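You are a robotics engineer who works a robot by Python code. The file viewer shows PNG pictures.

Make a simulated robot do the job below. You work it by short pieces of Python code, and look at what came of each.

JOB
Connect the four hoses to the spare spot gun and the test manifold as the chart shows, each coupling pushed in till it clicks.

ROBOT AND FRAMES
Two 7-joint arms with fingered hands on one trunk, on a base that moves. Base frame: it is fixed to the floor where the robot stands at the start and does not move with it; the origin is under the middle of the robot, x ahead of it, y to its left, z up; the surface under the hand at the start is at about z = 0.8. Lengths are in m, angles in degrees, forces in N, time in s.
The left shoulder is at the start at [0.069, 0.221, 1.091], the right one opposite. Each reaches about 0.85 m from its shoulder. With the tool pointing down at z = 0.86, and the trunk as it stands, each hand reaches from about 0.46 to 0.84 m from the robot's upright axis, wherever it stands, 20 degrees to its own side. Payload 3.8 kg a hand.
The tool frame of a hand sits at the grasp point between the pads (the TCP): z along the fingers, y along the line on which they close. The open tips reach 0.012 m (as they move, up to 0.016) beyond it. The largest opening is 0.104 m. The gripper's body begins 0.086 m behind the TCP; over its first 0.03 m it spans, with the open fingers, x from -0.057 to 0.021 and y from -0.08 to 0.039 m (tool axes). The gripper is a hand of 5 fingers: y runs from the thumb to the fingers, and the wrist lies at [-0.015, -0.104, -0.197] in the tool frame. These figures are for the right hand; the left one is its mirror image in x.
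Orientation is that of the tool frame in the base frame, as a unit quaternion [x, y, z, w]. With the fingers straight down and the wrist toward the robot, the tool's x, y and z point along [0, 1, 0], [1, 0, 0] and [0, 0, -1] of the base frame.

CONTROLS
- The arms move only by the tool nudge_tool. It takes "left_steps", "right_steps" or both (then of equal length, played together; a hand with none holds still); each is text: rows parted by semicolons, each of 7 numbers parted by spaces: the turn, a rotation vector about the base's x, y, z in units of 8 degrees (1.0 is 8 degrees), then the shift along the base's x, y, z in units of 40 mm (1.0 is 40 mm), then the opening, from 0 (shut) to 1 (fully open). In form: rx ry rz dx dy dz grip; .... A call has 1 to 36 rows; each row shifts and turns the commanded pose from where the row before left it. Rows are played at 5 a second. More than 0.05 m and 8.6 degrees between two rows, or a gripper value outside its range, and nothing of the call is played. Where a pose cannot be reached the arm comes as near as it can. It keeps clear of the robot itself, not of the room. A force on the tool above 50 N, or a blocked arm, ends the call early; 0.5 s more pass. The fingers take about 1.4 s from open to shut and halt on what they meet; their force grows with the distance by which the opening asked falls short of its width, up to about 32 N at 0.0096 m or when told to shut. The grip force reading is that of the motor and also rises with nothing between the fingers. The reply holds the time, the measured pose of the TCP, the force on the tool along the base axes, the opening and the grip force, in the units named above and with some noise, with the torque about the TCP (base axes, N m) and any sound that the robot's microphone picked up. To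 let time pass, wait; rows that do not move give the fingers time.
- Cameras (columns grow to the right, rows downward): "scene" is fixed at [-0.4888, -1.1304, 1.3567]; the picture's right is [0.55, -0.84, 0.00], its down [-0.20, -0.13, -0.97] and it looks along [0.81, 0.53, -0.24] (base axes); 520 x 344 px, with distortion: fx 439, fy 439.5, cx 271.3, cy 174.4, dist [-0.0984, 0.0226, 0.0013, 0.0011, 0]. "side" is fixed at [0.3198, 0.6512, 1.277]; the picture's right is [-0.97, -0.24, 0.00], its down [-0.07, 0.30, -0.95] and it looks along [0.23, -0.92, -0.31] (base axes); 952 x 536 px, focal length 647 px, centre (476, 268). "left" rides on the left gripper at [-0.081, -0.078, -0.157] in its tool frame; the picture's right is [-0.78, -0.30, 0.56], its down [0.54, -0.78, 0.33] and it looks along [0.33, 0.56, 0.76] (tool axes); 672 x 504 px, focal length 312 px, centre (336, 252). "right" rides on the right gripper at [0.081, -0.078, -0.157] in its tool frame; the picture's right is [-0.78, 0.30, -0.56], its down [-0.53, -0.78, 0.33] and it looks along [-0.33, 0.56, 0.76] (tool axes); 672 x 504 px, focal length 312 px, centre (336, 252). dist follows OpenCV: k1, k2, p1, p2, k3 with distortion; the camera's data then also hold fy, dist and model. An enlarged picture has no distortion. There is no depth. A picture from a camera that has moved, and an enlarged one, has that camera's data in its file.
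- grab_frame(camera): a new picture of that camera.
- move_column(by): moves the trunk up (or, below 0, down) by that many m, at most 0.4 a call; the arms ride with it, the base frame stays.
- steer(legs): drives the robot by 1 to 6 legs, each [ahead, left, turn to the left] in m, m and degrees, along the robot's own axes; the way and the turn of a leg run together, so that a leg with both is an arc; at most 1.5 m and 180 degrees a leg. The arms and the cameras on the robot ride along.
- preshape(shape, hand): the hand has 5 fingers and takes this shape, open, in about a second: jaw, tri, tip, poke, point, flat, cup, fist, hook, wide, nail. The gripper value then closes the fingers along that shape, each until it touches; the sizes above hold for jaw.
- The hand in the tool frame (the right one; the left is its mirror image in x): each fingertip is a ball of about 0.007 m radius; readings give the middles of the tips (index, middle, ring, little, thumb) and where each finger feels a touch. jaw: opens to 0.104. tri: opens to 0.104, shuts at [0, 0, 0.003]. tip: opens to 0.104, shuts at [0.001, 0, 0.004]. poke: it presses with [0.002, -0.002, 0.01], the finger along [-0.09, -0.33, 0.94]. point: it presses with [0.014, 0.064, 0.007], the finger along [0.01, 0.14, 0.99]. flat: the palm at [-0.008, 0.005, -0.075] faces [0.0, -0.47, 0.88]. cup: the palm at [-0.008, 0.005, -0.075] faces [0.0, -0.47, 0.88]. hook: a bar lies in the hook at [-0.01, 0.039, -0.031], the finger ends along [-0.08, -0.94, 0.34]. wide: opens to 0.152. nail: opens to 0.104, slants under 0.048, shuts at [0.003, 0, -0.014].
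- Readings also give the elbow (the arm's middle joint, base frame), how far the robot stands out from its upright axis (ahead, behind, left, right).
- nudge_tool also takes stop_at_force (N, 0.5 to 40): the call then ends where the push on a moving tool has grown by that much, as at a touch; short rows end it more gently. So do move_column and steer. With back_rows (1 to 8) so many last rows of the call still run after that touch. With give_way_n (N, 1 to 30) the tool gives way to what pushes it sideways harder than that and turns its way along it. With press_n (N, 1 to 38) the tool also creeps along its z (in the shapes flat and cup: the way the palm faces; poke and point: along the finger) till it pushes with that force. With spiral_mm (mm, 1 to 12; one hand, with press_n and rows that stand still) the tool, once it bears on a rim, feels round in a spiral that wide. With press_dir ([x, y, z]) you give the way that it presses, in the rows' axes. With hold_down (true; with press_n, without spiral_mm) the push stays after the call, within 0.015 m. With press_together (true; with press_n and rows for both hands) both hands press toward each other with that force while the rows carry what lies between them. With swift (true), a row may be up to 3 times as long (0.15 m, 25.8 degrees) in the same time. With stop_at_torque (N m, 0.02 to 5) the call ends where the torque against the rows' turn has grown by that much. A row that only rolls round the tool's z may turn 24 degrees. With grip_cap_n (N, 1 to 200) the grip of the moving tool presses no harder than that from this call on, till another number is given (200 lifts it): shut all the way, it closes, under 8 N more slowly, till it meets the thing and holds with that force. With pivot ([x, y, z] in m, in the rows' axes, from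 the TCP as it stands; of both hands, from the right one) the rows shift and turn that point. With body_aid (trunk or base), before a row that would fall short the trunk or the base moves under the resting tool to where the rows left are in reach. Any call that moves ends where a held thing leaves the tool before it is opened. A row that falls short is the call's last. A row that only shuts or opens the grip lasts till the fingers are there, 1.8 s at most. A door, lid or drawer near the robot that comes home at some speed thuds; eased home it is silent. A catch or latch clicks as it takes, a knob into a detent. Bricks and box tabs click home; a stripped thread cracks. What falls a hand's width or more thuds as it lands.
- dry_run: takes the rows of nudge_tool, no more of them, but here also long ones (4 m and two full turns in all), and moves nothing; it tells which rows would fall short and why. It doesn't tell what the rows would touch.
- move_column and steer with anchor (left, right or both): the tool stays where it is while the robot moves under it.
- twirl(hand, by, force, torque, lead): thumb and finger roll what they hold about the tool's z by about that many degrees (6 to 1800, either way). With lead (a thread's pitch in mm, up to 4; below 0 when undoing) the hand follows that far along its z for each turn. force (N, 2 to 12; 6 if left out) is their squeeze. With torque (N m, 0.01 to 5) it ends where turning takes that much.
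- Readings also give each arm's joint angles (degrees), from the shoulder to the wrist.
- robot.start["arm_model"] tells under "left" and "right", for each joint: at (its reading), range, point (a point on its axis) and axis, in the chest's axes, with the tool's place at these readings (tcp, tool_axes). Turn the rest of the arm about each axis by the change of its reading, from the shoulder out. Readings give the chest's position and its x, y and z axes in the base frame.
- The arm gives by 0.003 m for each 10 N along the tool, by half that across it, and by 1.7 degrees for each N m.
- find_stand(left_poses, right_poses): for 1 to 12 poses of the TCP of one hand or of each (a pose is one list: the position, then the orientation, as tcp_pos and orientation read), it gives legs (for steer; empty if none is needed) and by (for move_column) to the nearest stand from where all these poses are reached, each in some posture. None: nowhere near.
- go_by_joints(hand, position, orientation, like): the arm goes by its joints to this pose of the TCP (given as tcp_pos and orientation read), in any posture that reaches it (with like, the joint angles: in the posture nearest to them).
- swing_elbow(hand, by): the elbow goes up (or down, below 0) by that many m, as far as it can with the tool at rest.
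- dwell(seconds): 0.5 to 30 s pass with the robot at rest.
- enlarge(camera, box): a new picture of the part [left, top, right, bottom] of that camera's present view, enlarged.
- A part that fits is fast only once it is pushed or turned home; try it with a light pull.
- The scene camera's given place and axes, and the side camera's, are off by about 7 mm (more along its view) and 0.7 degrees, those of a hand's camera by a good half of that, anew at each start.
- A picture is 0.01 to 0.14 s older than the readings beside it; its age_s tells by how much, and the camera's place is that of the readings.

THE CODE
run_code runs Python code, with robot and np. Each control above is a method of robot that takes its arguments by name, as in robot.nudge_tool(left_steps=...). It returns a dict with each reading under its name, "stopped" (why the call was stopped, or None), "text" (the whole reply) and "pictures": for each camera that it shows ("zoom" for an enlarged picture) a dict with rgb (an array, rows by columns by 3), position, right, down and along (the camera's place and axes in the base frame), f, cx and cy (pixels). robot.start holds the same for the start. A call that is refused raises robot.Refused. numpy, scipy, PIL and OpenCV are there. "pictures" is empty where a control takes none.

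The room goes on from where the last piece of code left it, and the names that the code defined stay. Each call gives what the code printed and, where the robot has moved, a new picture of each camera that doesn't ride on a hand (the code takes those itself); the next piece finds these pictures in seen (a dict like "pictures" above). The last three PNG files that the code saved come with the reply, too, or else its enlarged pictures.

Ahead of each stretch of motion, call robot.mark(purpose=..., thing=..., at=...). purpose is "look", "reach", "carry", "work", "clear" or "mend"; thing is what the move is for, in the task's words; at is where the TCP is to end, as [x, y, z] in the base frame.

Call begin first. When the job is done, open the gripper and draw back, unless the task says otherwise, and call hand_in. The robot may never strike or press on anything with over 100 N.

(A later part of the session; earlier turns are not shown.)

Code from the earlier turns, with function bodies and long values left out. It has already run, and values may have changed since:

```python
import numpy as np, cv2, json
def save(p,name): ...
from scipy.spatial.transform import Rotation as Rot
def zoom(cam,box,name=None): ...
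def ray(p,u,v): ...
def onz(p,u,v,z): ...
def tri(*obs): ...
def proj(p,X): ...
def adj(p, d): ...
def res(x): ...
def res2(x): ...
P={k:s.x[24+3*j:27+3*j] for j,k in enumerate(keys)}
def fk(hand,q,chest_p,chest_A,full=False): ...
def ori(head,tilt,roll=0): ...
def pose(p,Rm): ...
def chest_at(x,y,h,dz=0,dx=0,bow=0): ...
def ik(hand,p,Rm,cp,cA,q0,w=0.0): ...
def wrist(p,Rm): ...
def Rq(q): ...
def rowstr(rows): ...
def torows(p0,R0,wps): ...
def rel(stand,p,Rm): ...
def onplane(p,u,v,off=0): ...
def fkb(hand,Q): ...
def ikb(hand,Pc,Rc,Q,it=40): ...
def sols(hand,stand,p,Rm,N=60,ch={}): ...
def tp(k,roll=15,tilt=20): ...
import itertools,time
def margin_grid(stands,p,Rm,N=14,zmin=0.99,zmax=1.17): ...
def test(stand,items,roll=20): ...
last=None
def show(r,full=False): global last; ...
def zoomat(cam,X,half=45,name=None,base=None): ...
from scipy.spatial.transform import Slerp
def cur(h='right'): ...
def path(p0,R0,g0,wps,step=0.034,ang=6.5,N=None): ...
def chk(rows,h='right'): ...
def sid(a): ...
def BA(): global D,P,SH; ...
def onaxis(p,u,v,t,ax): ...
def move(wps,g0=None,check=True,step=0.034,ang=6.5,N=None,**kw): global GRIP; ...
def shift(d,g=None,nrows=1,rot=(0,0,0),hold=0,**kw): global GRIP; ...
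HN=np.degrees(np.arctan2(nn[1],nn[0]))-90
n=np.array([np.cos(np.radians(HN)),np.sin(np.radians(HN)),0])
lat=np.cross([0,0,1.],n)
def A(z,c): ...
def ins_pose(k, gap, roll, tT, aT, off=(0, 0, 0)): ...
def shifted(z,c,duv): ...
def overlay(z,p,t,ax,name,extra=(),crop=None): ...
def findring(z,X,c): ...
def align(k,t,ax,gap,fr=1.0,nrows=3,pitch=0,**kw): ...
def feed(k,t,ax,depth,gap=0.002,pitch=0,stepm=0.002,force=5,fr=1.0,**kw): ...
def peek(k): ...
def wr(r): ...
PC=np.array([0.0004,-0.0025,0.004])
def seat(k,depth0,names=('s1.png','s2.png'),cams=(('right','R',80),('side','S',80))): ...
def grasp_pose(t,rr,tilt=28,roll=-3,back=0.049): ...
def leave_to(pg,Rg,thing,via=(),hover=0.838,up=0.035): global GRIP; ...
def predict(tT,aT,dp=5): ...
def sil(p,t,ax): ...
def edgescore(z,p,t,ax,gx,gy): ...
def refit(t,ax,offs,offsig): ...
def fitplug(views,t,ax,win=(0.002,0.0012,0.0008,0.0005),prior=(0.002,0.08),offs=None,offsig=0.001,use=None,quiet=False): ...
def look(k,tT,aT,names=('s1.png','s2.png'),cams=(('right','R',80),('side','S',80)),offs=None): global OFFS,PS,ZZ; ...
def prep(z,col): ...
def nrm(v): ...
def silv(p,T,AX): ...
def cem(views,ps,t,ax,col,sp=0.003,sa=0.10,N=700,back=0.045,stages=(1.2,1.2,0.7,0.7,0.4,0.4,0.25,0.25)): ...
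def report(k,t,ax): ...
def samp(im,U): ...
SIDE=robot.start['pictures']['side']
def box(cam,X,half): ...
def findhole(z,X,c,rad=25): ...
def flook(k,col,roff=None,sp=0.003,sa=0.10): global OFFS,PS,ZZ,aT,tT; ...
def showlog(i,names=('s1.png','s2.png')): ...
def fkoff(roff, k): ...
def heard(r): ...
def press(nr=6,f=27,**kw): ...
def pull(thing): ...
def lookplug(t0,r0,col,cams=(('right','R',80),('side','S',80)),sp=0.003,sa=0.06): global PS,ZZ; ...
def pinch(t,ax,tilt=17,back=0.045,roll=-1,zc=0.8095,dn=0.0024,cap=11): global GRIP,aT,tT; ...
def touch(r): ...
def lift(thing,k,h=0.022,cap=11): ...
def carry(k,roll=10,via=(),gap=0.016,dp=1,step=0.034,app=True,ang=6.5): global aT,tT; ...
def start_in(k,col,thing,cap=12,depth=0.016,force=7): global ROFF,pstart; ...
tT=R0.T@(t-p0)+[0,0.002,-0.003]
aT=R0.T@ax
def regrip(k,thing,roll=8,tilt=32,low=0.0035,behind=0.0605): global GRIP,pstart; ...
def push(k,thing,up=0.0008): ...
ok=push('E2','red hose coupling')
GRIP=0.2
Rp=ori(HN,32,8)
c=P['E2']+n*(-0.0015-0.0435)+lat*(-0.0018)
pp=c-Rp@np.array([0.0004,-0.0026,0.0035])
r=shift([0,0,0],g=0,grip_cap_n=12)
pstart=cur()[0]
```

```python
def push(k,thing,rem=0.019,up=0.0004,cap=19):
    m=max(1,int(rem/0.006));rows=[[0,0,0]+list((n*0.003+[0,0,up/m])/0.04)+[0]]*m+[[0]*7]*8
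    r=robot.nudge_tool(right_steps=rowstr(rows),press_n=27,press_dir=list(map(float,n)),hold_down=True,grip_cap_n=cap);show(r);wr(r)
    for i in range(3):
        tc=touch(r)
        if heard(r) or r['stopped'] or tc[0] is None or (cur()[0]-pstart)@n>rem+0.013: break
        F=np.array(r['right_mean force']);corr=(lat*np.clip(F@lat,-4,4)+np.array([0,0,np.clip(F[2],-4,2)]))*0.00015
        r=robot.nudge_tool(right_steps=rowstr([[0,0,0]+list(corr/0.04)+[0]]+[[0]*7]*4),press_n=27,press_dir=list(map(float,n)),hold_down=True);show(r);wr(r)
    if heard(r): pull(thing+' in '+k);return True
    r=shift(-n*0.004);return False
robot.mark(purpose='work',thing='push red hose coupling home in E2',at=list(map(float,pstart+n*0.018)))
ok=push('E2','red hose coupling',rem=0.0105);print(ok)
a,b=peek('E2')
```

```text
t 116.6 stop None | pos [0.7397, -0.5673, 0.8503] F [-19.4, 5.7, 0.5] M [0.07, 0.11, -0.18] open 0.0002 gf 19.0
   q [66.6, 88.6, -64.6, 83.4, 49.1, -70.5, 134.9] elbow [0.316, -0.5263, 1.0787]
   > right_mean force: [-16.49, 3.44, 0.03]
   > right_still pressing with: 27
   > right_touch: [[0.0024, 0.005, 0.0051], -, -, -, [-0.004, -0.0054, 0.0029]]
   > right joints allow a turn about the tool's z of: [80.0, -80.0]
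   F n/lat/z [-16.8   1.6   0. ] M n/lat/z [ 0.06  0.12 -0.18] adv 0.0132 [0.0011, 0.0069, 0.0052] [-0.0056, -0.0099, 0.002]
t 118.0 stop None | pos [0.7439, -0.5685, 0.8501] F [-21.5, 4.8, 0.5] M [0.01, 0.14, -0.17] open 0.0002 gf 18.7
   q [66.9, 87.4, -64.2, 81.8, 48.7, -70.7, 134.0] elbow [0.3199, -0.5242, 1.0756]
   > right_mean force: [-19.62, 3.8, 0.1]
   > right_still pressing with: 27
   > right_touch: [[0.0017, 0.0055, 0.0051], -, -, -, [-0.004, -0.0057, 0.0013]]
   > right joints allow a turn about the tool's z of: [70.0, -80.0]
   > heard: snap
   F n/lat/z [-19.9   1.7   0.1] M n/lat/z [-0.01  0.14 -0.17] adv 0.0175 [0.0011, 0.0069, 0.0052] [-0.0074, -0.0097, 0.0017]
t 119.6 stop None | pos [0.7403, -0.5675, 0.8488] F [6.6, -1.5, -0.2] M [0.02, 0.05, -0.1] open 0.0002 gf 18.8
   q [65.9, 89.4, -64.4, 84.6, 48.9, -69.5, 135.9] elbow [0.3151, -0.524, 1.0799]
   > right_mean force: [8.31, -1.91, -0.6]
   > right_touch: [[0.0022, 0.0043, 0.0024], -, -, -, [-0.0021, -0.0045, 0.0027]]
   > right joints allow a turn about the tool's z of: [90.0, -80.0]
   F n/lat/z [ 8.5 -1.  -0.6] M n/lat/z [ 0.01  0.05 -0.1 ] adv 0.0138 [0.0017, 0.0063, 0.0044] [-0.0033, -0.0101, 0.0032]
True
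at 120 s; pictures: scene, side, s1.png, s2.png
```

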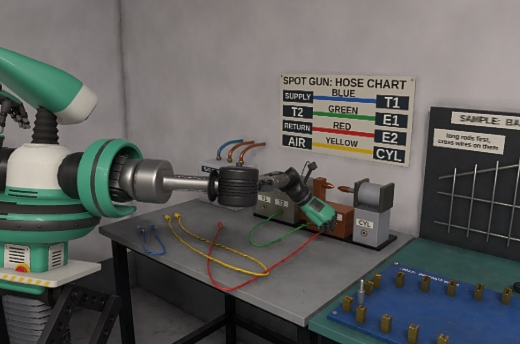

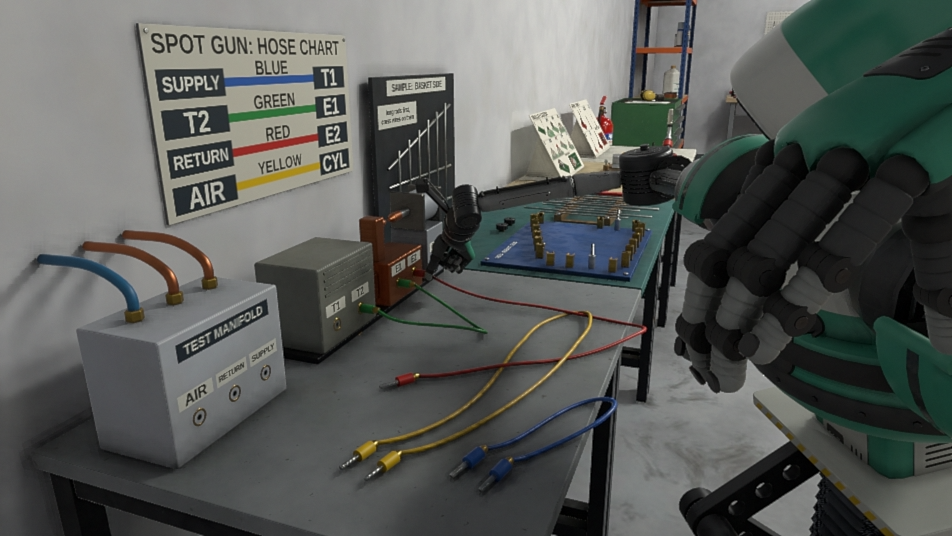

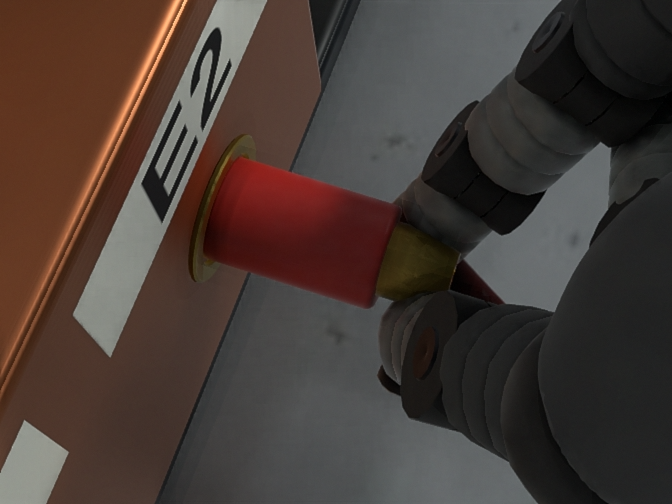

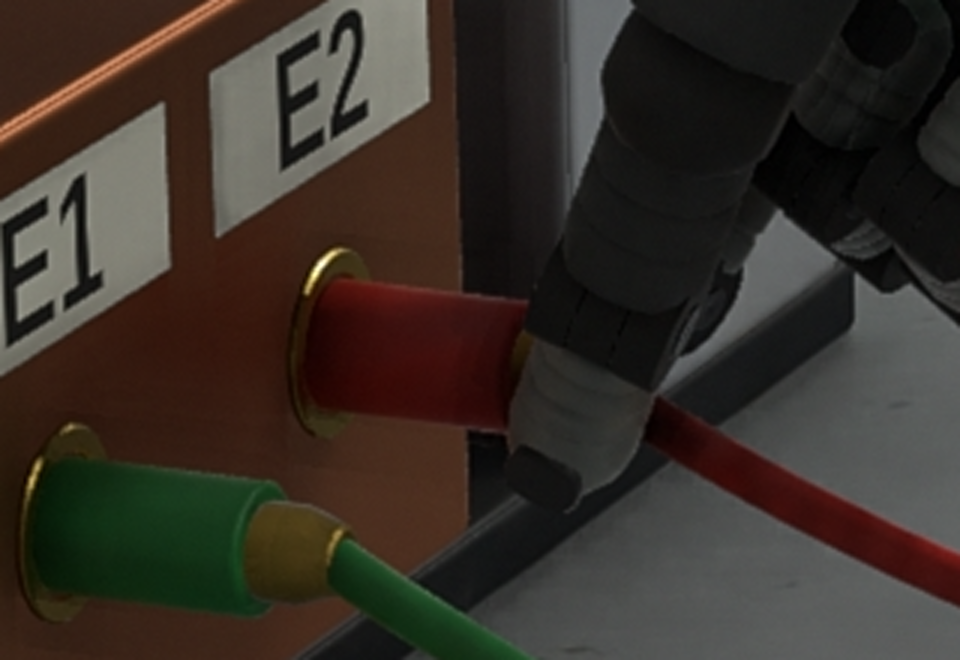

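```python
def pull(thing):
    robot.mark(purpose='work',thing='light pull on '+thing,at=list(map(float,cur()[0]-n*0.006)))
    r=robot.nudge_tool(right_steps=rowstr([[0]*7]*6),press_n=4,press_dir=list(map(float,-n)));show(r);wr(r);return r
Z2=zoom('side',[440,280,680,415],'s1.png');Z3=zoom('scene',[130,200,310,310],'s2.png');Z4=zoom('side',[320,350,640,530],'s3.png')
```

```text
at 120 s; pictures: s1.png, s2.png, s3.png
```

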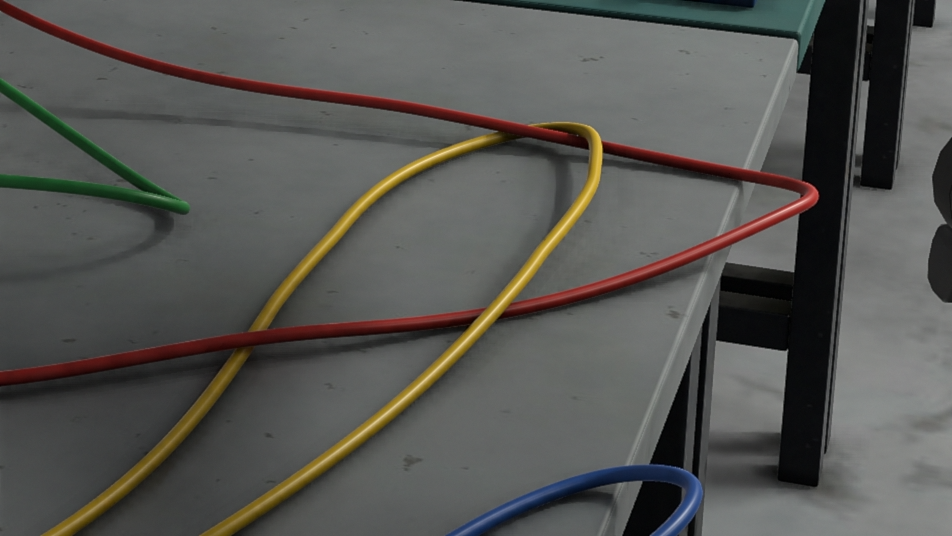

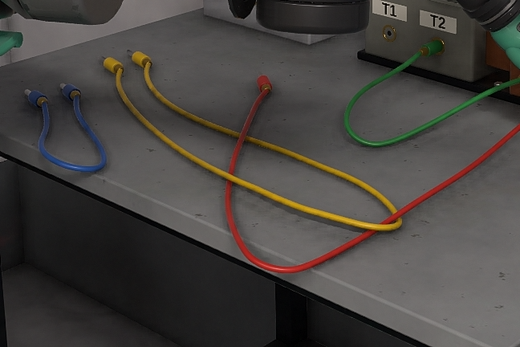

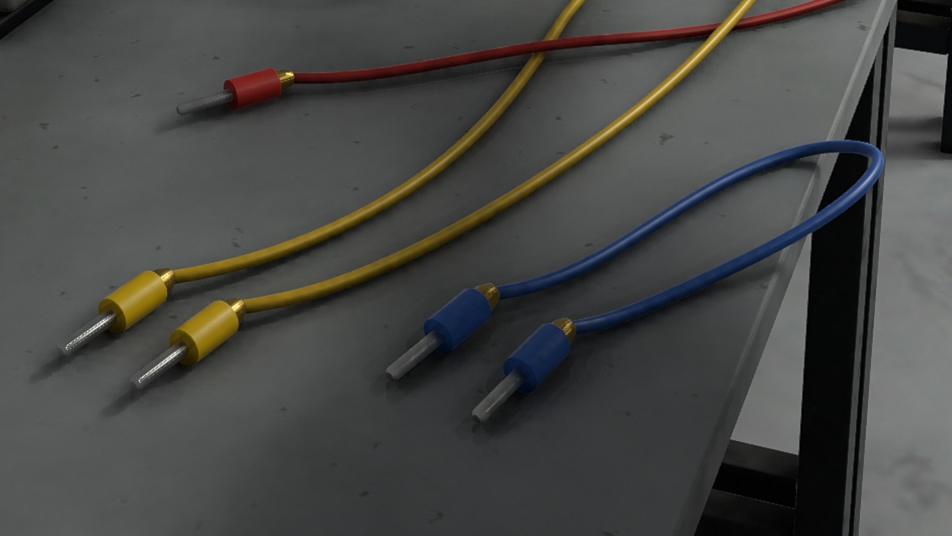

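```python
def inhand(tilt):
    a=np.array([np.cos(np.radians(tilt)),0,np.sin(np.radians(tilt))]);return PC+a*0.043,a
p0,R0=cur()
for k,pl in [('RETURN','R2'),('AIR','Y1')]:
  for til in (10,16):
    for roll in (20,30,40):
        tT_,aT_=inhand(til);pg,Rg=grasp_pose(P[pl+'t'],P[pl+'r'],tilt=18)
        w=[(p0+[-0.02,0,0.04],R0,.2),(pg+[0,0,0.05],Rg,.2),(pg,Rg,.2),(*ins_pose(k,0.016,roll,tT_,aT_),.2),(*ins_pose(k,-0.018,roll,tT_,aT_),.2)]
        Rp=ori(HN,32,roll);w+=[(P[k]-n*0.05,Rp,.2),(P[k]-n*0.018,Rp,.2)]
        print(k,til,roll,robot.dry_run(right_steps=rowstr(torows(p0,R0,w)))['text'].split('\n')[0][:260])
```

```text
RETURN 10 20 right hand would fall short: row 5 (row 5: the arm is stretched; short by 0.028 m and 0.0 degrees; another posture of the arm reaches the last pose; with body_aid the robot looks for a place from which the rows are in reach)
RETURN 10 30 right hand would fall short: row 5 (row 5: the arm is stretched; short by 0.003 m and 0.0 degrees; another posture of the arm reaches the last pose; with body_aid the robot looks for a place from which the rows are in reach)
RETURN 10 40 every row is in reach
RETURN 16 20 right hand would fall short: row 5 (row 5: the arm is stretched; short by 0.009 m and 0.0 degrees; another posture of the arm reaches the last pose; with body_aid the robot looks for a place from which the rows are in reach)
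RETURN 16 30 every row is in reach
RETURN 16 40 every row is in reach
AIR 10 20 right hand would fall short: row 4, 5, 6, 7 (row 4: the arm is stretched; short by 0.021 m and 10.0 degrees; the last pose is in reach with the trunk moved by -0.05 m; with body_aid the robot looks for a place from which the rows are in reach)
AIR 10 30 right hand would fall short: row 4, 5, 6 (row 4: the arm is stretched; short by 0.007 m and 4.0 degrees; the last pose is in reach with the trunk moved by -0.15 m; with body_aid the robot looks for a place from which the rows are in reach)
AIR 10 40 right hand would fall short: row 5 (row 5: the arm is stretched; short by 0.02 m and 0.0 degrees; another posture of the arm reaches the last pose; with body_aid the robot looks for a place from which the rows are in reach)
AIR 16 20 right hand would fall short: row 4, 5, 6, 7 (row 4: the arm is stretched; short by 0.013 m and 6.0 degrees; the last pose is in reach with the trunk moved by -0.05 m; with body_aid the robot looks for a place from which the rows are in reach)
AIR 16 30 right hand would fall short: row 5, 7 (row 5: the arm is stretched; short by 0.028 m and 0.0 degrees; the last pose is in reach with the trunk moved by -0.15 m; with body_aid the robot looks for a place from which the rows are in reach)
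AIR 16 40 right hand would fall short: row 5 (row 5: the arm is stretched; short by 0.003 m and 0.0 degrees; another posture of the arm reaches the last pose; with body_aid the robot looks for a place from which the rows are in reach)
at 120 s; pictures: scene, side
```

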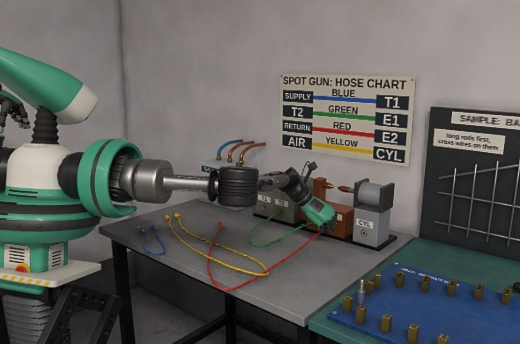

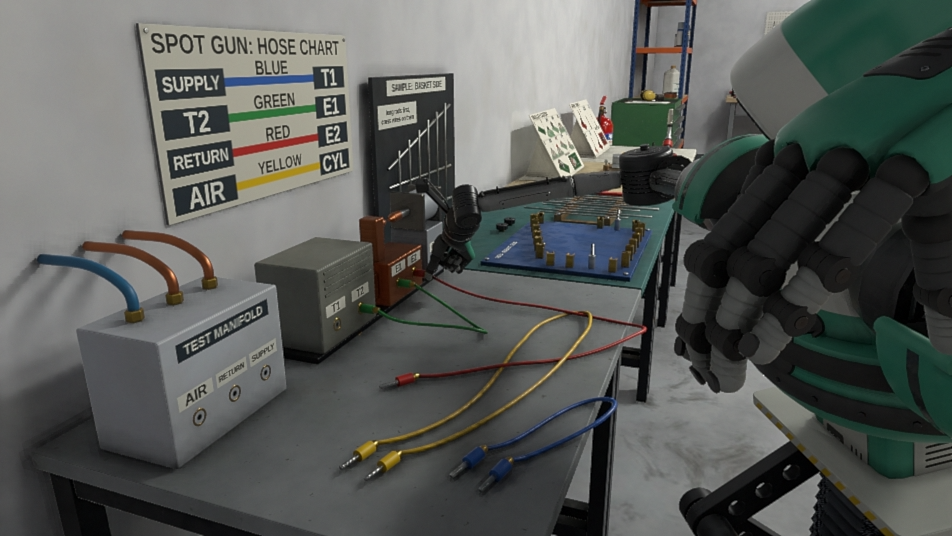

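```python
stands=[(x,y,h) for x in (0.07,0.09,0.11) for y in (-0.06,-0.04,-0.02,0,0.02) for h in (8,12,16,20)]
PO={}
for pl in ['R2','Y1','Y2','B1','B2']:
    pg,Rg=grasp_pose(P[pl+'t'],P[pl+'r'],tilt=18);PO[pl]=(pg+[0,0,0.03],Rg)
for k,ro in [('RETURN',18),('AIR',20),('SUPPLY',18),('T1',12),('CYL',5)]:
    tT_,aT_=inhand(11);PO[k+'a']=ins_pose(k,-0.02,ro,tT_,aT_);PO[k+'b']=(P[k]-n*0.05,ori(HN,32,ro))
MG={k:margin_grid(stands,*v) for k,v in PO.items()}
ks=list(PO);T=np.array([MG[k] for k in ks]).T
need=[i for i,k in enumerate(ks) if k[0]!='B' or len(k)>2]
print(' '*20,' '.join('%5s'%(k[:3]+k[-1] if len(k)>3 else k) for k in ks))
for i in np.argsort(-np.minimum(T[:,need],14).sum(1))[:12]: print('%-20s'%str(stands[i]),' '.join('%5d'%v for v in T[i]))
```

```text
R2    Y1    Y2    B1    B2  RETa  RETb  AIRa  AIRb  SUPa  SUPb   T1a   T1b  CYLa  CYLb
(0.09, 0, 16)           13    18    13    -1    -1    25     5    20     7    24     5    26    16    19    51
(0.11, 0, 12)           12    18    13    -1    -1    23     4    20     7    22     5    26    15    32    53
(0.09, -0.02, 12)       17    24    19    -1    -1    25     9    -1    12    26     7    27    14    28    53
(0.07, -0.06, 20)       17    25    21    -1    -1    23     8    -1    12    25     7    26    13    43    47
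(0.07, -0.02, 16)       18    24    19    -1    -1    24    10    -1    13    28     9    26    16     8    54
(0.07, -0.04, 20)       16    23    18    -1    -1    26     8    -1    11    25     8    25    14    35    47
(0.07, -0.02, 20)       15    20    15    -1    -1    27     8    -1    10    25     8    25    16    21    48
(0.11, -0.02, 8)        16    24    19    -1    -1    22     8    -1    11    25     6    28    14    36    54
(0.11, -0.04, 8)        17    26    22    -1    -1    14     8    -1    12    25     6    27    13    42    52
(0.07, 0, 20)           14    18    13    -1    -1    27     8    15     8    26     9    26    18    -1    50
(0.09, -0.04, 12)       18    26    21    -1    -1     9     9    -1    14    27     6    27    13    38    49
(0.07, 0.02, 20)        14    16    11    -1    -1    26     8    27     8    26    10    27    19    -1    51
at 120 s; pictures: none, as the robot has not moved
```

```python
def base_now(): return np.array(last['robot x, y, heading'])
def leg_to(s2):
    s1=base_now();d=np.array(s2[:2])-s1[:2];th=np.radians((s1[2]+s2[2])/2);c,s_=np.cos(th),np.sin(th)
    return [float(c*d[0]+s_*d[1]),float(-s_*d[0]+c*d[1]),float(s2[2]-s1[2])]
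def before(s2,p,Rm):
    s1=base_now();q,Rq_=rel(s2,p,Rm);Rz=Rot.from_euler('z',s1[2],degrees=True).as_matrix();return Rz@q+[s1[0],s1[1],0],Rz@Rq_
S2=(0.09,-0.01,16)
t0,e=tri((A(Z4,'S'),179,110),(A(Z3,'C'),260,77));r0,e2=tri((A(Z4,'S'),294,77),(A(Z3,'C'),268,89));print(t0,e,r0,e2)
t0=onz(A(Z4,'S'),179,110,0.8075);r0=onz(A(Z4,'S'),294,77,0.808);print(t0,r0,np.linalg.norm(t0-r0))
pg,Rg=grasp_pose(t0,r0,tilt=18,back=0.045)
pb,Rb=before(S2,pg*[1,1,0]+[0,0,0.89],Rg);print(pb,leg_to(S2))
p0,R0=cur()
rr=path(p0,R0,0.22,[(p0-n*0.02+[0,0,0.04],R0,0.23),(np.array([0.66,-0.45,0.91]),Slerp([0,1],Rot.from_matrix([R0,Rb]))(0.4).as_matrix(),0.24),(pb,Rb,0.24)],step=0.034)
pl,Rl=cur('left');ll=path(pl,Rl,1,[(pl+[-0.09,0.02,-0.13],Rl,1)],N=len(rr))
if chk(rr) and chk(ll,'left'):
    robot.mark(purpose='clear',thing='red coupling in E2',at=list(map(float,p0-n*0.02+[0,0,0.04])))
    r=robot.nudge_tool(right_steps=rowstr([[0]*6+[0.22]]));show(r)
    robot.mark(purpose='reach',thing='second red coupling',at=list(map(float,pg)))
    r=robot.nudge_tool(right_steps=rowstr(rr),left_steps=rowstr(ll));GRIP=0.24;show(r)
    r=robot.steer(legs=[leg_to(S2)]);show(r);print(base_now(),r['left_tcp_pos'],r['left_elbow'])
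    r=move([(pg*[1,1,0]+[0,0,0.838],Rg,0.24)],step=0.022);time.sleep(0.3)
    t,ax=lookplug(t0,r0,'R')
```

```text
[ 0.6844 -0.1544  0.8045] [0.0022, 0.0022] [ 0.6407 -0.201   0.8085] [0.0012, 0.0012]
[ 0.6846 -0.1527  0.8075] [ 0.6397 -0.1998  0.808 ] 0.06511966128830525
[ 0.6122 -0.2178  0.89  ] [0.07091607612687678, 0.05050277365419664, -3.8999999999999986]
14 rows: every row is in reach
14 rows: every row is in reach
t 121.8 stop None | pos [0.7404, -0.5674, 0.8493] F [-0.1, -0.4, 0.2] M [0.0, 0.01, 0.0] open 0.0259 gf 0.0
   q [65.9, 89.2, -64.3, 84.3, 48.9, -69.6, 135.6] elbow [0.3151, -0.524, 1.0799]
   > right_mean force: [-0.05, -0.07, -0.48]
   > right joints allow a turn about the tool's z of: [80.0, -80.0]
t 125.0 stop None | pos [0.6108, -0.2169, 0.8917] F [0.1, 0.0, 0.7] M [0.02, 0.02, -0.02] open 0.0267 gf 0.1
   q [68.6, 79.2, -58.5, 133.7, 41.2, -93.3, 115.5] elbow [0.3489, -0.504, 1.0563]
   > left joints allow a turn about the tool's z of: [110.0, 0.0]
   > right joints allow a turn about the tool's z of: [60.0, -70.0]
t 126.3 stop None | pos [0.6509, -0.1866, 0.8924] F [-0.7, 0.2, 0.2] M [0.0, -0.02, 0.02] open 0.0267 gf 0.1
   q [68.5, 79.3, -58.4, 133.7, 41.3, -93.2, 115.6] elbow [0.3728, -0.4569, 1.0575]
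[ 0.0909 -0.0094 16.    ] [0.2311, 0.4441, 1.0306] [-0.112, 0.4059, 1.0013]
4 rows: every row is in reach
t 127.5 stop None | pos [0.654, -0.1854, 0.8359] F [0.0, -0.3, 0.3] M [-0.01, 0.01, 0.0] open 0.0267 gf 0.0
   q [62.4, 78.1, -62.5, 131.5, 33.4, -88.1, 119.5] elbow [0.3715, -0.4529, 1.0442]
   > right joints allow a turn about the tool's z of: [70.0, -70.0]
fit: n 91 inl 90 tip [ 0.6859 -0.1538  0.806 ] head 48.1 pitch 0.9 off mm [ 0.1079 -0.9294]
at 128 s; pictures: scene, side, s1.png, s2.png
```

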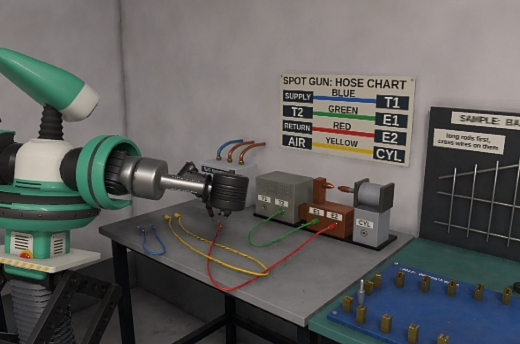

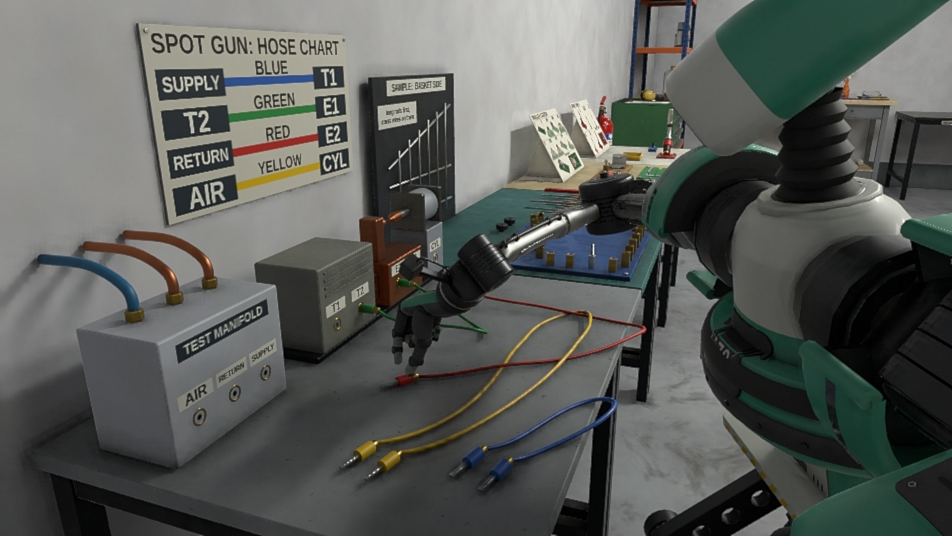

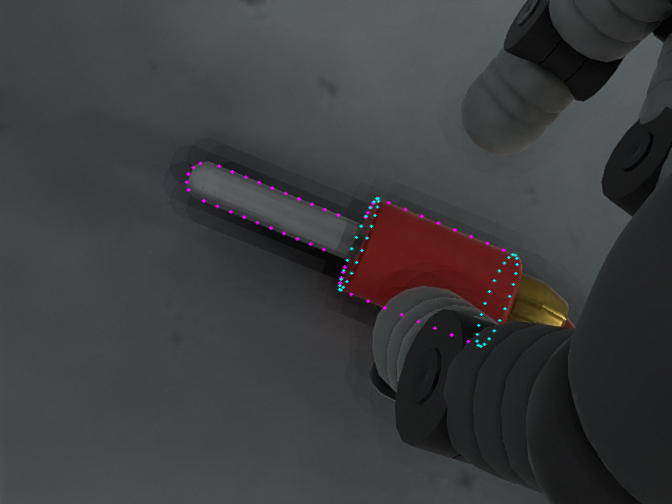

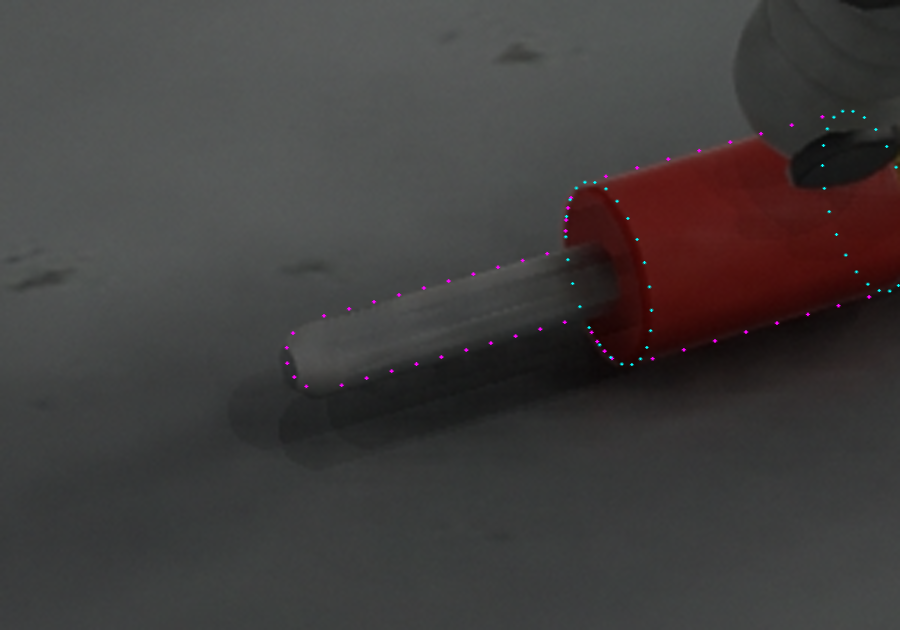

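```python
Sa=A(SIDE,'S');print('pipe nuts behind face',[round((onz(Sa,u,v,0.975)-P['AIR'])@n,3) for u,v in [(135,315),(175,297),(210,282)]])
r=pinch(t,ax,tilt=18)
if r is not None:
    tT=tT+[0,-0.001,0.001]
    if lift('red hose coupling','RETURN'):
        r=carry('RETURN',roll=18,via=[(0.675,-0.14,0.865,0.3)],dp=2)
        if not r['stopped']:
            ok=start_in('RETURN','R','red hose coupling',force=4.5);showlog(-1,('s3.png','s4.png'))
a,b=peek('RETURN')
```

```text
pipe nuts behind face [np.float64(0.081), np.float64(0.084), np.float64(0.084)]
grasp [ 0.6548 -0.187   0.8131]
t 130.1 stop stopped in row 11 (right hand): the force on the tool changed by as much as was asked; the commanded pose now lies on the row's line, as far along as the tool got | pos [0.6535, -0.1858, 0.8132] F [-0.3, 0.3, 3.1] M [0.05, 0.04, -0.01] open 0.024 gf 0.1
   q [59.7, 79.1, -63.4, 129.9, 32.4, -82.0, 119.5] elbow [0.3656, -0.4565, 1.0428]
   > right_touch: [-, -, -, -, [-0.0063, -0.0217, 0.012]]
   > right joints allow a turn about the tool's z of: [70.0, -70.0]
   > stopped in row 11 (right hand): the force on the tool changed by as much as was asked; the commanded pose now lies on the row's line, as far along as the tool got
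t 131.6 stop None | pos [0.6543, -0.1851, 0.8129] F [-1.8, 1.5, 4.5] M [0.05, 0.05, -0.01] open 0.0124 gf 11.1
   q [59.6, 79.0, -63.5, 129.8, 32.2, -81.9, 119.7] elbow [0.3683, -0.4556, 1.0396]
   > right_mean force: [-1.35, 1.25, 5.57]
   > right_touch: [[0.0012, 0.0081, 0.0039], -, -, -, [-0.0013, -0.0097, 0.0062]]
   > right joints allow a turn about the tool's z of: [70.0, -70.0]
[0.0008, 0.0126, 0.0027] [0.0013, -0.0127, 0.0025]
tip heights [np.float64(0.8107984880570303), np.float64(0.8107180395332793)]
t 132.7 stop None | pos [0.6555, -0.1858, 0.8318] F [1.0, 1.0, -0.1] M [-0.01, -0.03, 0.0] open 0.0137 gf 4.5
   q [61.1, 79.9, -61.5, 131.1, 35.1, -83.8, 118.1] elbow [0.3652, -0.4559, 1.0475]
   > right_touch: [[0.001, 0.008, 0.0043], -, -, -, [0.0006, -0.0085, 0.0032]]
   > right joints allow a turn about the tool's z of: [70.0, -70.0]
[0.0015, 0.0131, 0.0044] [0.0006, -0.014, 0.0035]
contact below tip centres by -0.2 mm
12 rows: every row is in reach
t 135.4 stop stopped in row 12 (right hand): the held thing left the tool; the commanded pose is now the measured one | pos [0.758, -0.0136, 0.8593] F [-1.1, -0.1, 0.6] M [-0.03, 0.05, -0.02] open 0.0 gf 3.8
   q [84.1, 25.0, -64.3, 73.2, 47.7, -113.1, 155.5] elbow [0.5064, -0.2247, 1.0165]
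   > right joints allow a turn about the tool's z of: [20.0, -140.0]
   > stopped in row 12 (right hand): the held thing left the tool; the commanded pose is now the measured one
[0.0011, 0.007, 0.0046] [0.0, -0.0066, 0.0026]
at 135 s; pictures: scene, side, s1.png, s2.png
```

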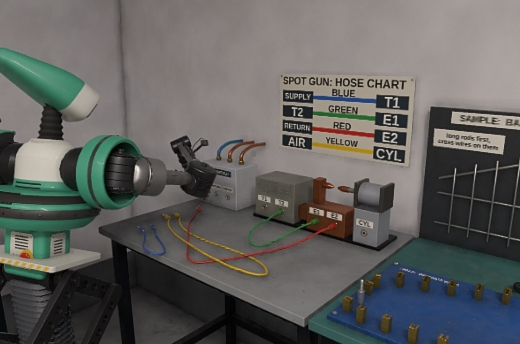

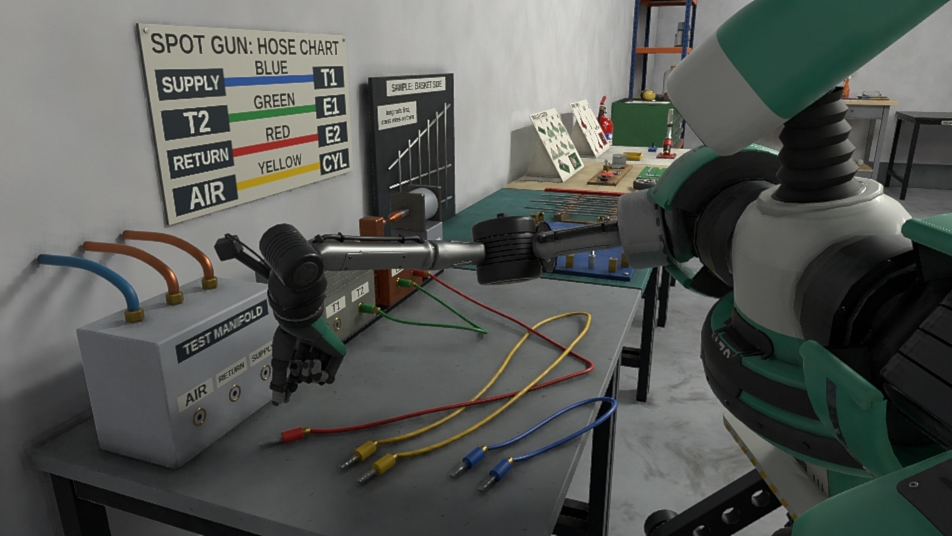

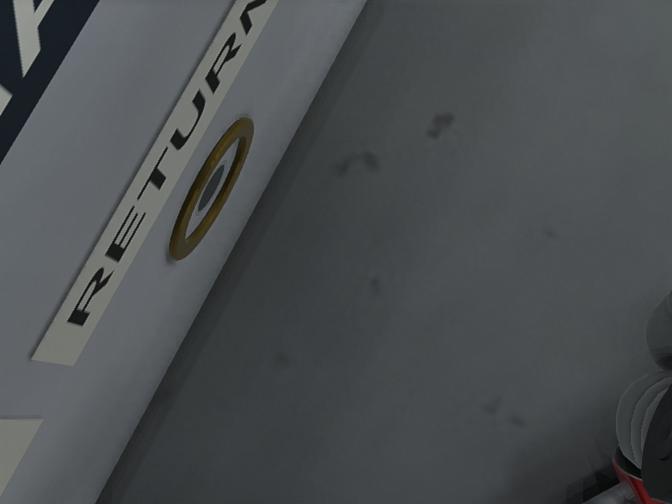

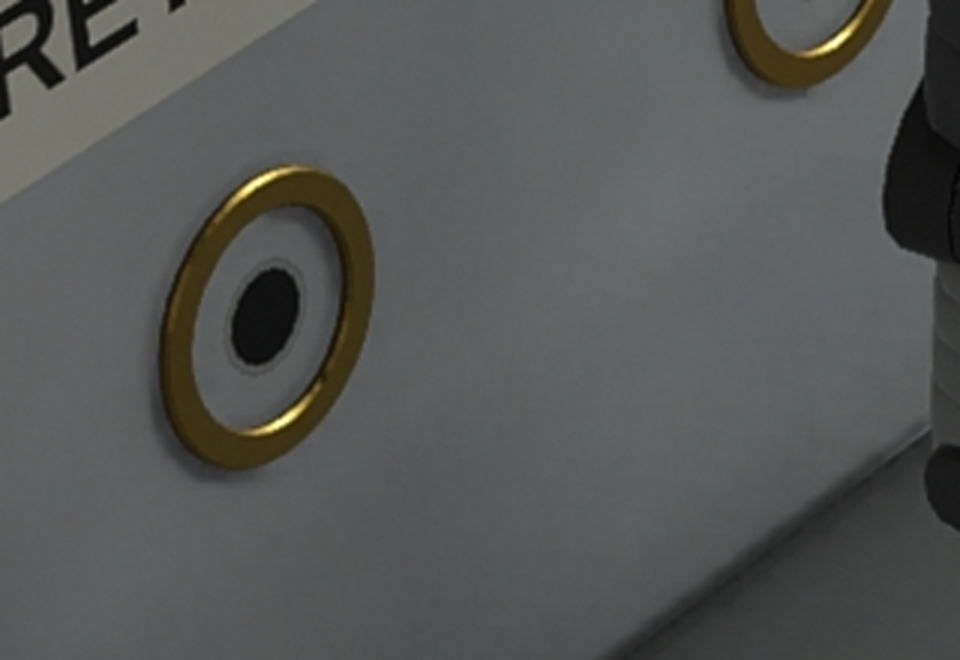

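```python
Z4=zoom('side',[230,390,390,480],'s1.png');Z3=zoom('scene',[150,190,240,250],'s2.png')
SD=tuple(base_now())
for til in (12,20):
 for roll in (15,25,35):
  for dy in (0,-10):
    Rm=ori(HN+dy,til,roll);p=P['RETURN']-n*0.055
    Q,mg,pts=sols('right',SD,p,Rm,N=150);sel=np.where((Q[:,5]<0)&(Q[:,2]<-30)&(pts[:,3,2]>0.96))[0]
    if len(sel):
        i=sel[np.argmax(mg[sel])];j=sel[np.argmin(np.abs(pts[sel,3,2]-1.02))];print(til,roll,dy,Q[i].round(),round(mg[i]),pts[i,3,2].round(2),'|',Q[j].round(),pts[j,3,2].round(2))
    else: print(til,roll,dy,'none')
```

```text
12 15 0 [ 106.   20. -103.   58.   80.  -96.  155.] 17 1.1 | [  84.   17.  -61.   58.   40. -112.  145.] 1.02
12 15 -10 [ 115.   11. -128.   51.  105.  -89.  161.] 11 1.14 | [  85.   13.  -58.   51.   39. -114.  152.] 1.02
12 25 0 [ 93.  28. -79.  66.  65. -99. 154.] 16 1.05 | [  83.   25.  -62.   66.   51. -105.  150.] 1.02
12 25 -10 [  87.   24.  -67.   63.   56. -105.  161.] 10 1.03 | [  85.   23.  -64.   63.   53. -107.  160.] 1.02
12 35 0 [ 89.  34. -73.  73.  67. -92. 155.] 17 1.04 | [ 81.  31. -60.  73.  58. -98. 152.] 1.01
12 35 -10 [  77.   28.  -54.   72.   51. -103.  160.] 12 1.0 | [ 85.  32. -67.  72.  62. -97. 164.] 1.02
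20 15 0 [ 105.   23. -102.   66.   73.  -95.  165.] 7 1.1 | [  86.   22.  -70.   66.   44. -109.  156.] 1.02
20 15 -10 [  89.   18.  -73.   59.   49. -110.  165.] 5 1.03 | [  85.   17.  -67.   59.   42. -112.  163.] 1.02
20 25 0 [  78.   26.  -58.   74.   42. -106.  156.] 9 1.0 | [  78.   26.  -58.   74.   42. -106.  156.] 1.0
20 25 -10 [  80.   23.  -59.   70.   42. -108.  165.] 7 1.0 | [  84.   25.  -67.   70.   49. -106.  168.] 1.02
20 35 0 [ 74.  31. -54.  80.  47. -99. 158.] 14 0.99 | [ 84.  35. -68.  80.  57. -93. 163.] 1.02
20 35 -10 [  70.   25.  -45.   78.   37. -106.  164.] 8 0.97 | [ 80.  31. -63.  78.  52. -99. 171.] 1.01
at 135 s; pictures: s1.png, s2.png
```

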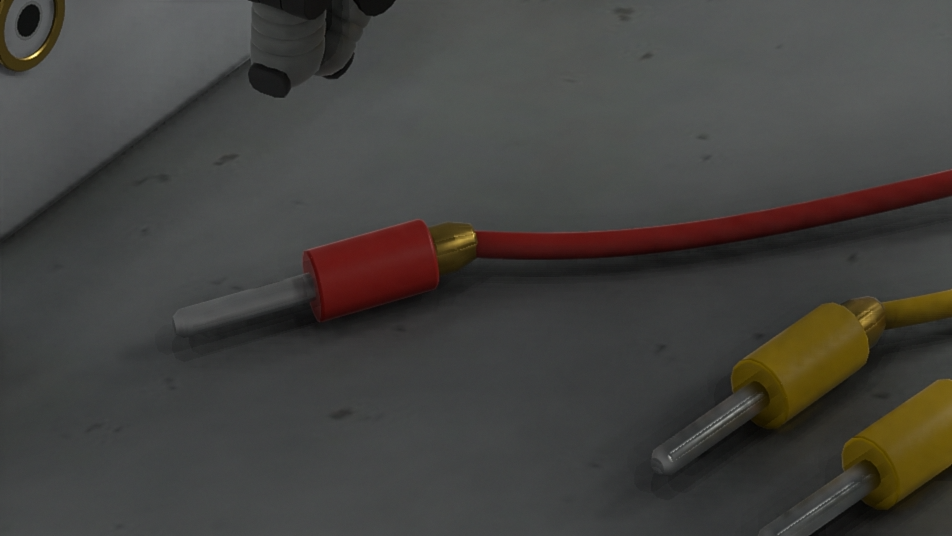

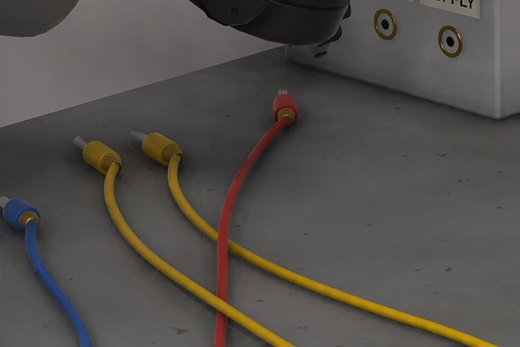

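```python
t0,e=tri((A(Z4,'S'),175,323),(A(Z3,'C'),283,91));r0,e2=tri((A(Z4,'S'),476,244),(A(Z3,'C'),286,120));print(t0,e,r0,e2)
t0=onz(A(Z4,'S'),175,323,0.805);r0=onz(A(Z4,'S'),476,244,0.809);print(t0,r0,np.linalg.norm(t0-r0))
pg,Rg=grasp_pose(t0,r0,tilt=15,back=0.045,roll=-1)
robot.mark(purpose='mend',thing='dropped red hose coupling',at=list(map(float,pg)))
p0,R0=cur()
r=move([(pg*[1,1,0]+[0,0,0.858],Slerp([0,1],Rot.from_matrix([R0,Rg]))(0.8).as_matrix(),0.24),(pg*[1,1,0]+[0,0,0.838],Rg,0.24)],g0=0.1);time.sleep(0.3)
t,ax=lookplug(t0,r0,'R')
```

```text
[0.7757 0.0276 0.8074] [0.0003, 0.0003] [ 0.7285 -0.0173  0.8072] [0.0001, 0.0001]
[0.7783 0.024  0.805 ] [ 0.7269 -0.0145  0.809 ] 0.0644117819235098
9 rows: every row is in reach
t 137.7 stop None | pos [0.7444, -0.0056, 0.8369] F [0.1, 0.2, -0.6] M [0.02, 0.02, 0.02] open 0.0262 gf 0.0
   q [85.6, 32.6, -78.9, 90.5, 36.8, -102.4, 125.1] elbow [0.4987, -0.2636, 1.0193]
   > right joints allow a turn about the tool's z of: [70.0, -100.0]
fit: n 89 inl 87 tip [0.7767 0.0274 0.8054] head 44.8 pitch 0.5 off mm [-0.2787 -1.2853]
at 138 s; pictures: scene, side, s1.png, s2.png
```

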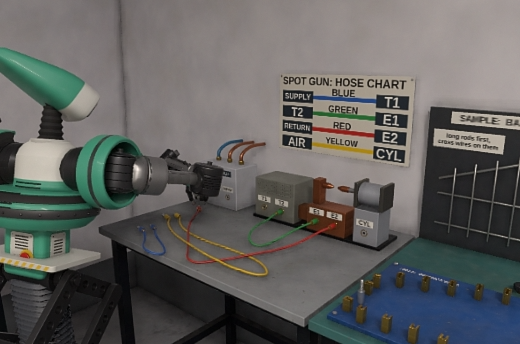

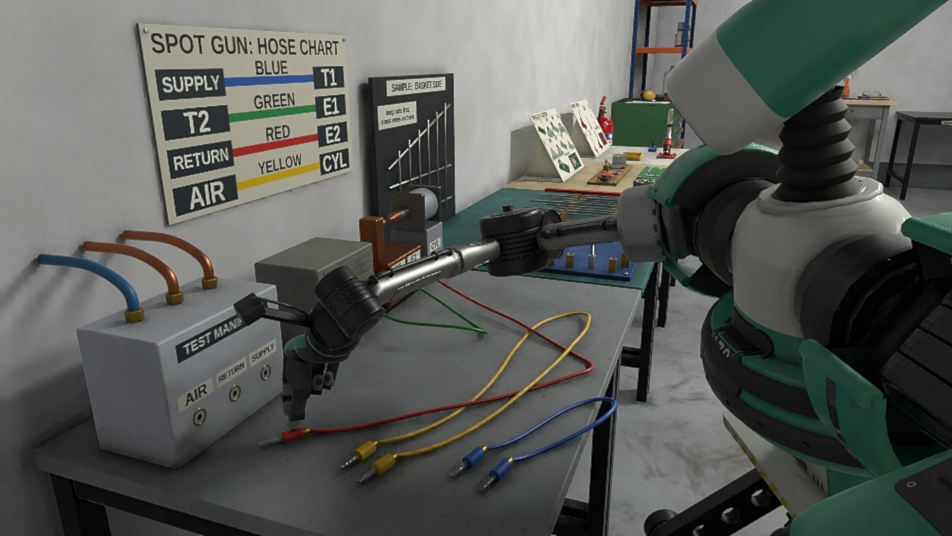

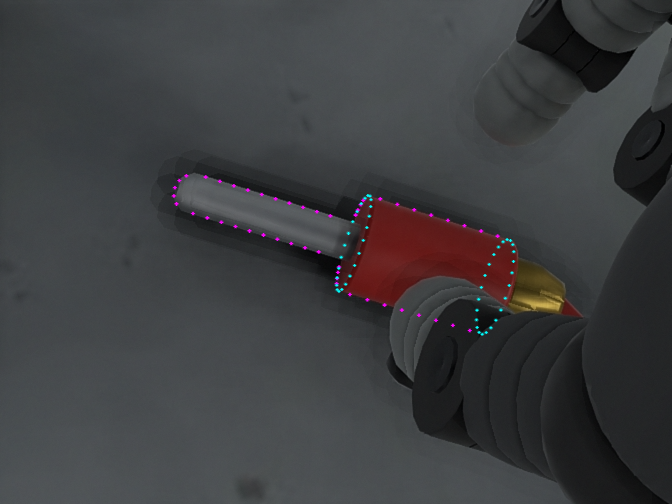

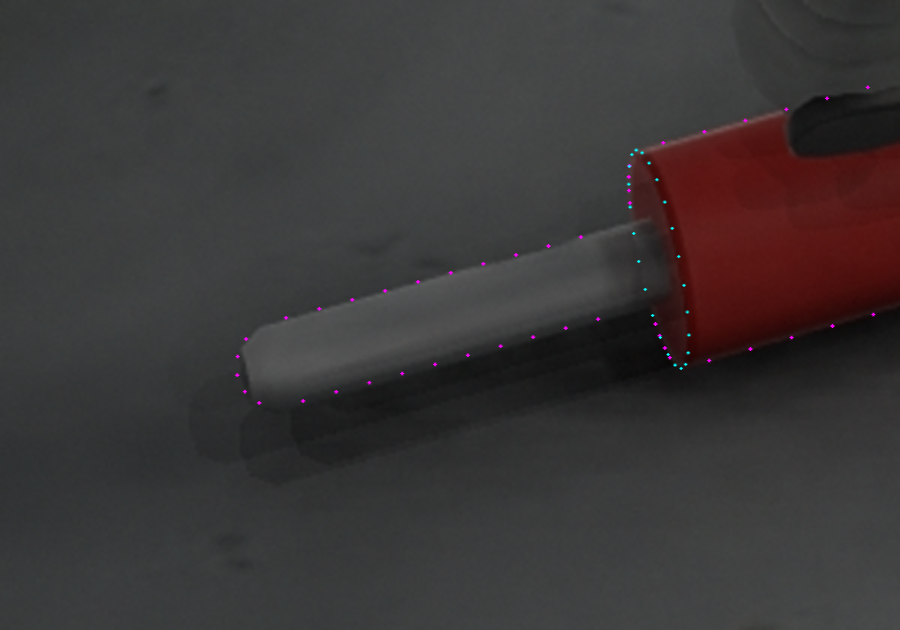

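```python
r=pinch(t,ax,tilt=16,back=0.044,cap=14,dn=0.0026)
if r is not None:
    tT=tT+[0,-0.001,0.001]
    if lift('red hose coupling','RETURN',cap=20):
        r=carry('RETURN',roll=22,dp=2,app=False,via=[(0.755,-0.008,0.852,0.5)],ang=5.5)
        if not r['stopped']:
            ok=start_in('RETURN','R','red hose coupling',force=4.5,cap=17);showlog(-1,('s3.png','s4.png'))
a,b=peek('RETURN')
```

```text
grasp [ 0.745  -0.0031  0.8132]
t 140.3 stop stopped in row 11 (right hand): the force on the tool changed by as much as was asked; the commanded pose now lies on the row's line, as far along as the tool got | pos [0.7452, -0.0014, 0.8132] F [-0.7, -0.7, 2.2] M [0.01, 0.05, 0.0] open 0.0243 gf 0.1
   q [83.6, 35.9, -81.1, 93.6, 34.4, -94.3, 122.2] elbow [0.4973, -0.2798, 1.0092]
   > right_touch: [-, -, -, -, [-0.006, -0.0229, 0.0115]]
   > right joints allow a turn about the tool's z of: [80.0, -90.0]
   > stopped in row 11 (right hand): the force on the tool changed by as much as was asked; the commanded pose now lies on the row's line, as far along as the tool got
t 142.2 stop None | pos [0.7435, 0.0001, 0.8115] F [-0.9, 0.9, 4.0] M [0.03, 0.05, -0.01] open 0.0141 gf 13.9
   q [83.5, 35.8, -81.1, 93.5, 34.3, -94.2, 122.3] elbow [0.4973, -0.2798, 1.0092]
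   > right_mean force: [-0.78, 0.86, 4.14]
   > right_touch: [[0.0017, 0.0069, 0.0029], -, -, -, [-0.0007, -0.0097, 0.0046]]
   > right joints allow a turn about the tool's z of: [80.0, -90.0]
[0.0013, 0.0118, 0.0028] [0.0001, -0.013, 0.0025]
tip heights [np.float64(0.8093984999350059), np.float64(0.8088814376706096)]
t 143.2 stop None | pos [0.7449, -0.002, 0.833] F [-0.4, 0.2, -0.1] M [0.01, 0.02, -0.01] open 0.0118 gf 8.9
   q [84.8, 36.1, -79.7, 94.5, 35.4, -96.3, 121.0] elbow [0.4965, -0.281, 1.0174]
   > right_touch: [[0.001, 0.0086, 0.0044], -, -, -, [0.0019, -0.0082, 0.0043]]
   > right joints allow a turn about the tool's z of: [80.0, -90.0]
[0.0013, 0.0116, 0.0043] [0.0001, -0.013, 0.0025]
contact below tip centres by 1.0 mm
13 rows: every row is in reach
t 146.4 stop stopped in row 13 (right hand): the held thing left the tool; the commanded pose is now the measured one | pos [0.7751, -0.0125, 0.8511] F [0.3, -0.8, 1.0] M [0.01, -0.01, 0.0] open 0.0001 gf 0.4
   q [83.2, 24.9, -62.2, 69.4, 48.2, -108.7, 152.4] elbow [0.5044, -0.2263, 1.0102]
   > right joints allow a turn about the tool's z of: [30.0, -140.0]
   > stopped in row 13 (right hand): the held thing left the tool; the commanded pose is now the measured one
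[0.0003, 0.0085, 0.0046] [-0.0001, -0.0079, 0.0028]
at 146 s; pictures: scene, side, s1.png, s2.png
```

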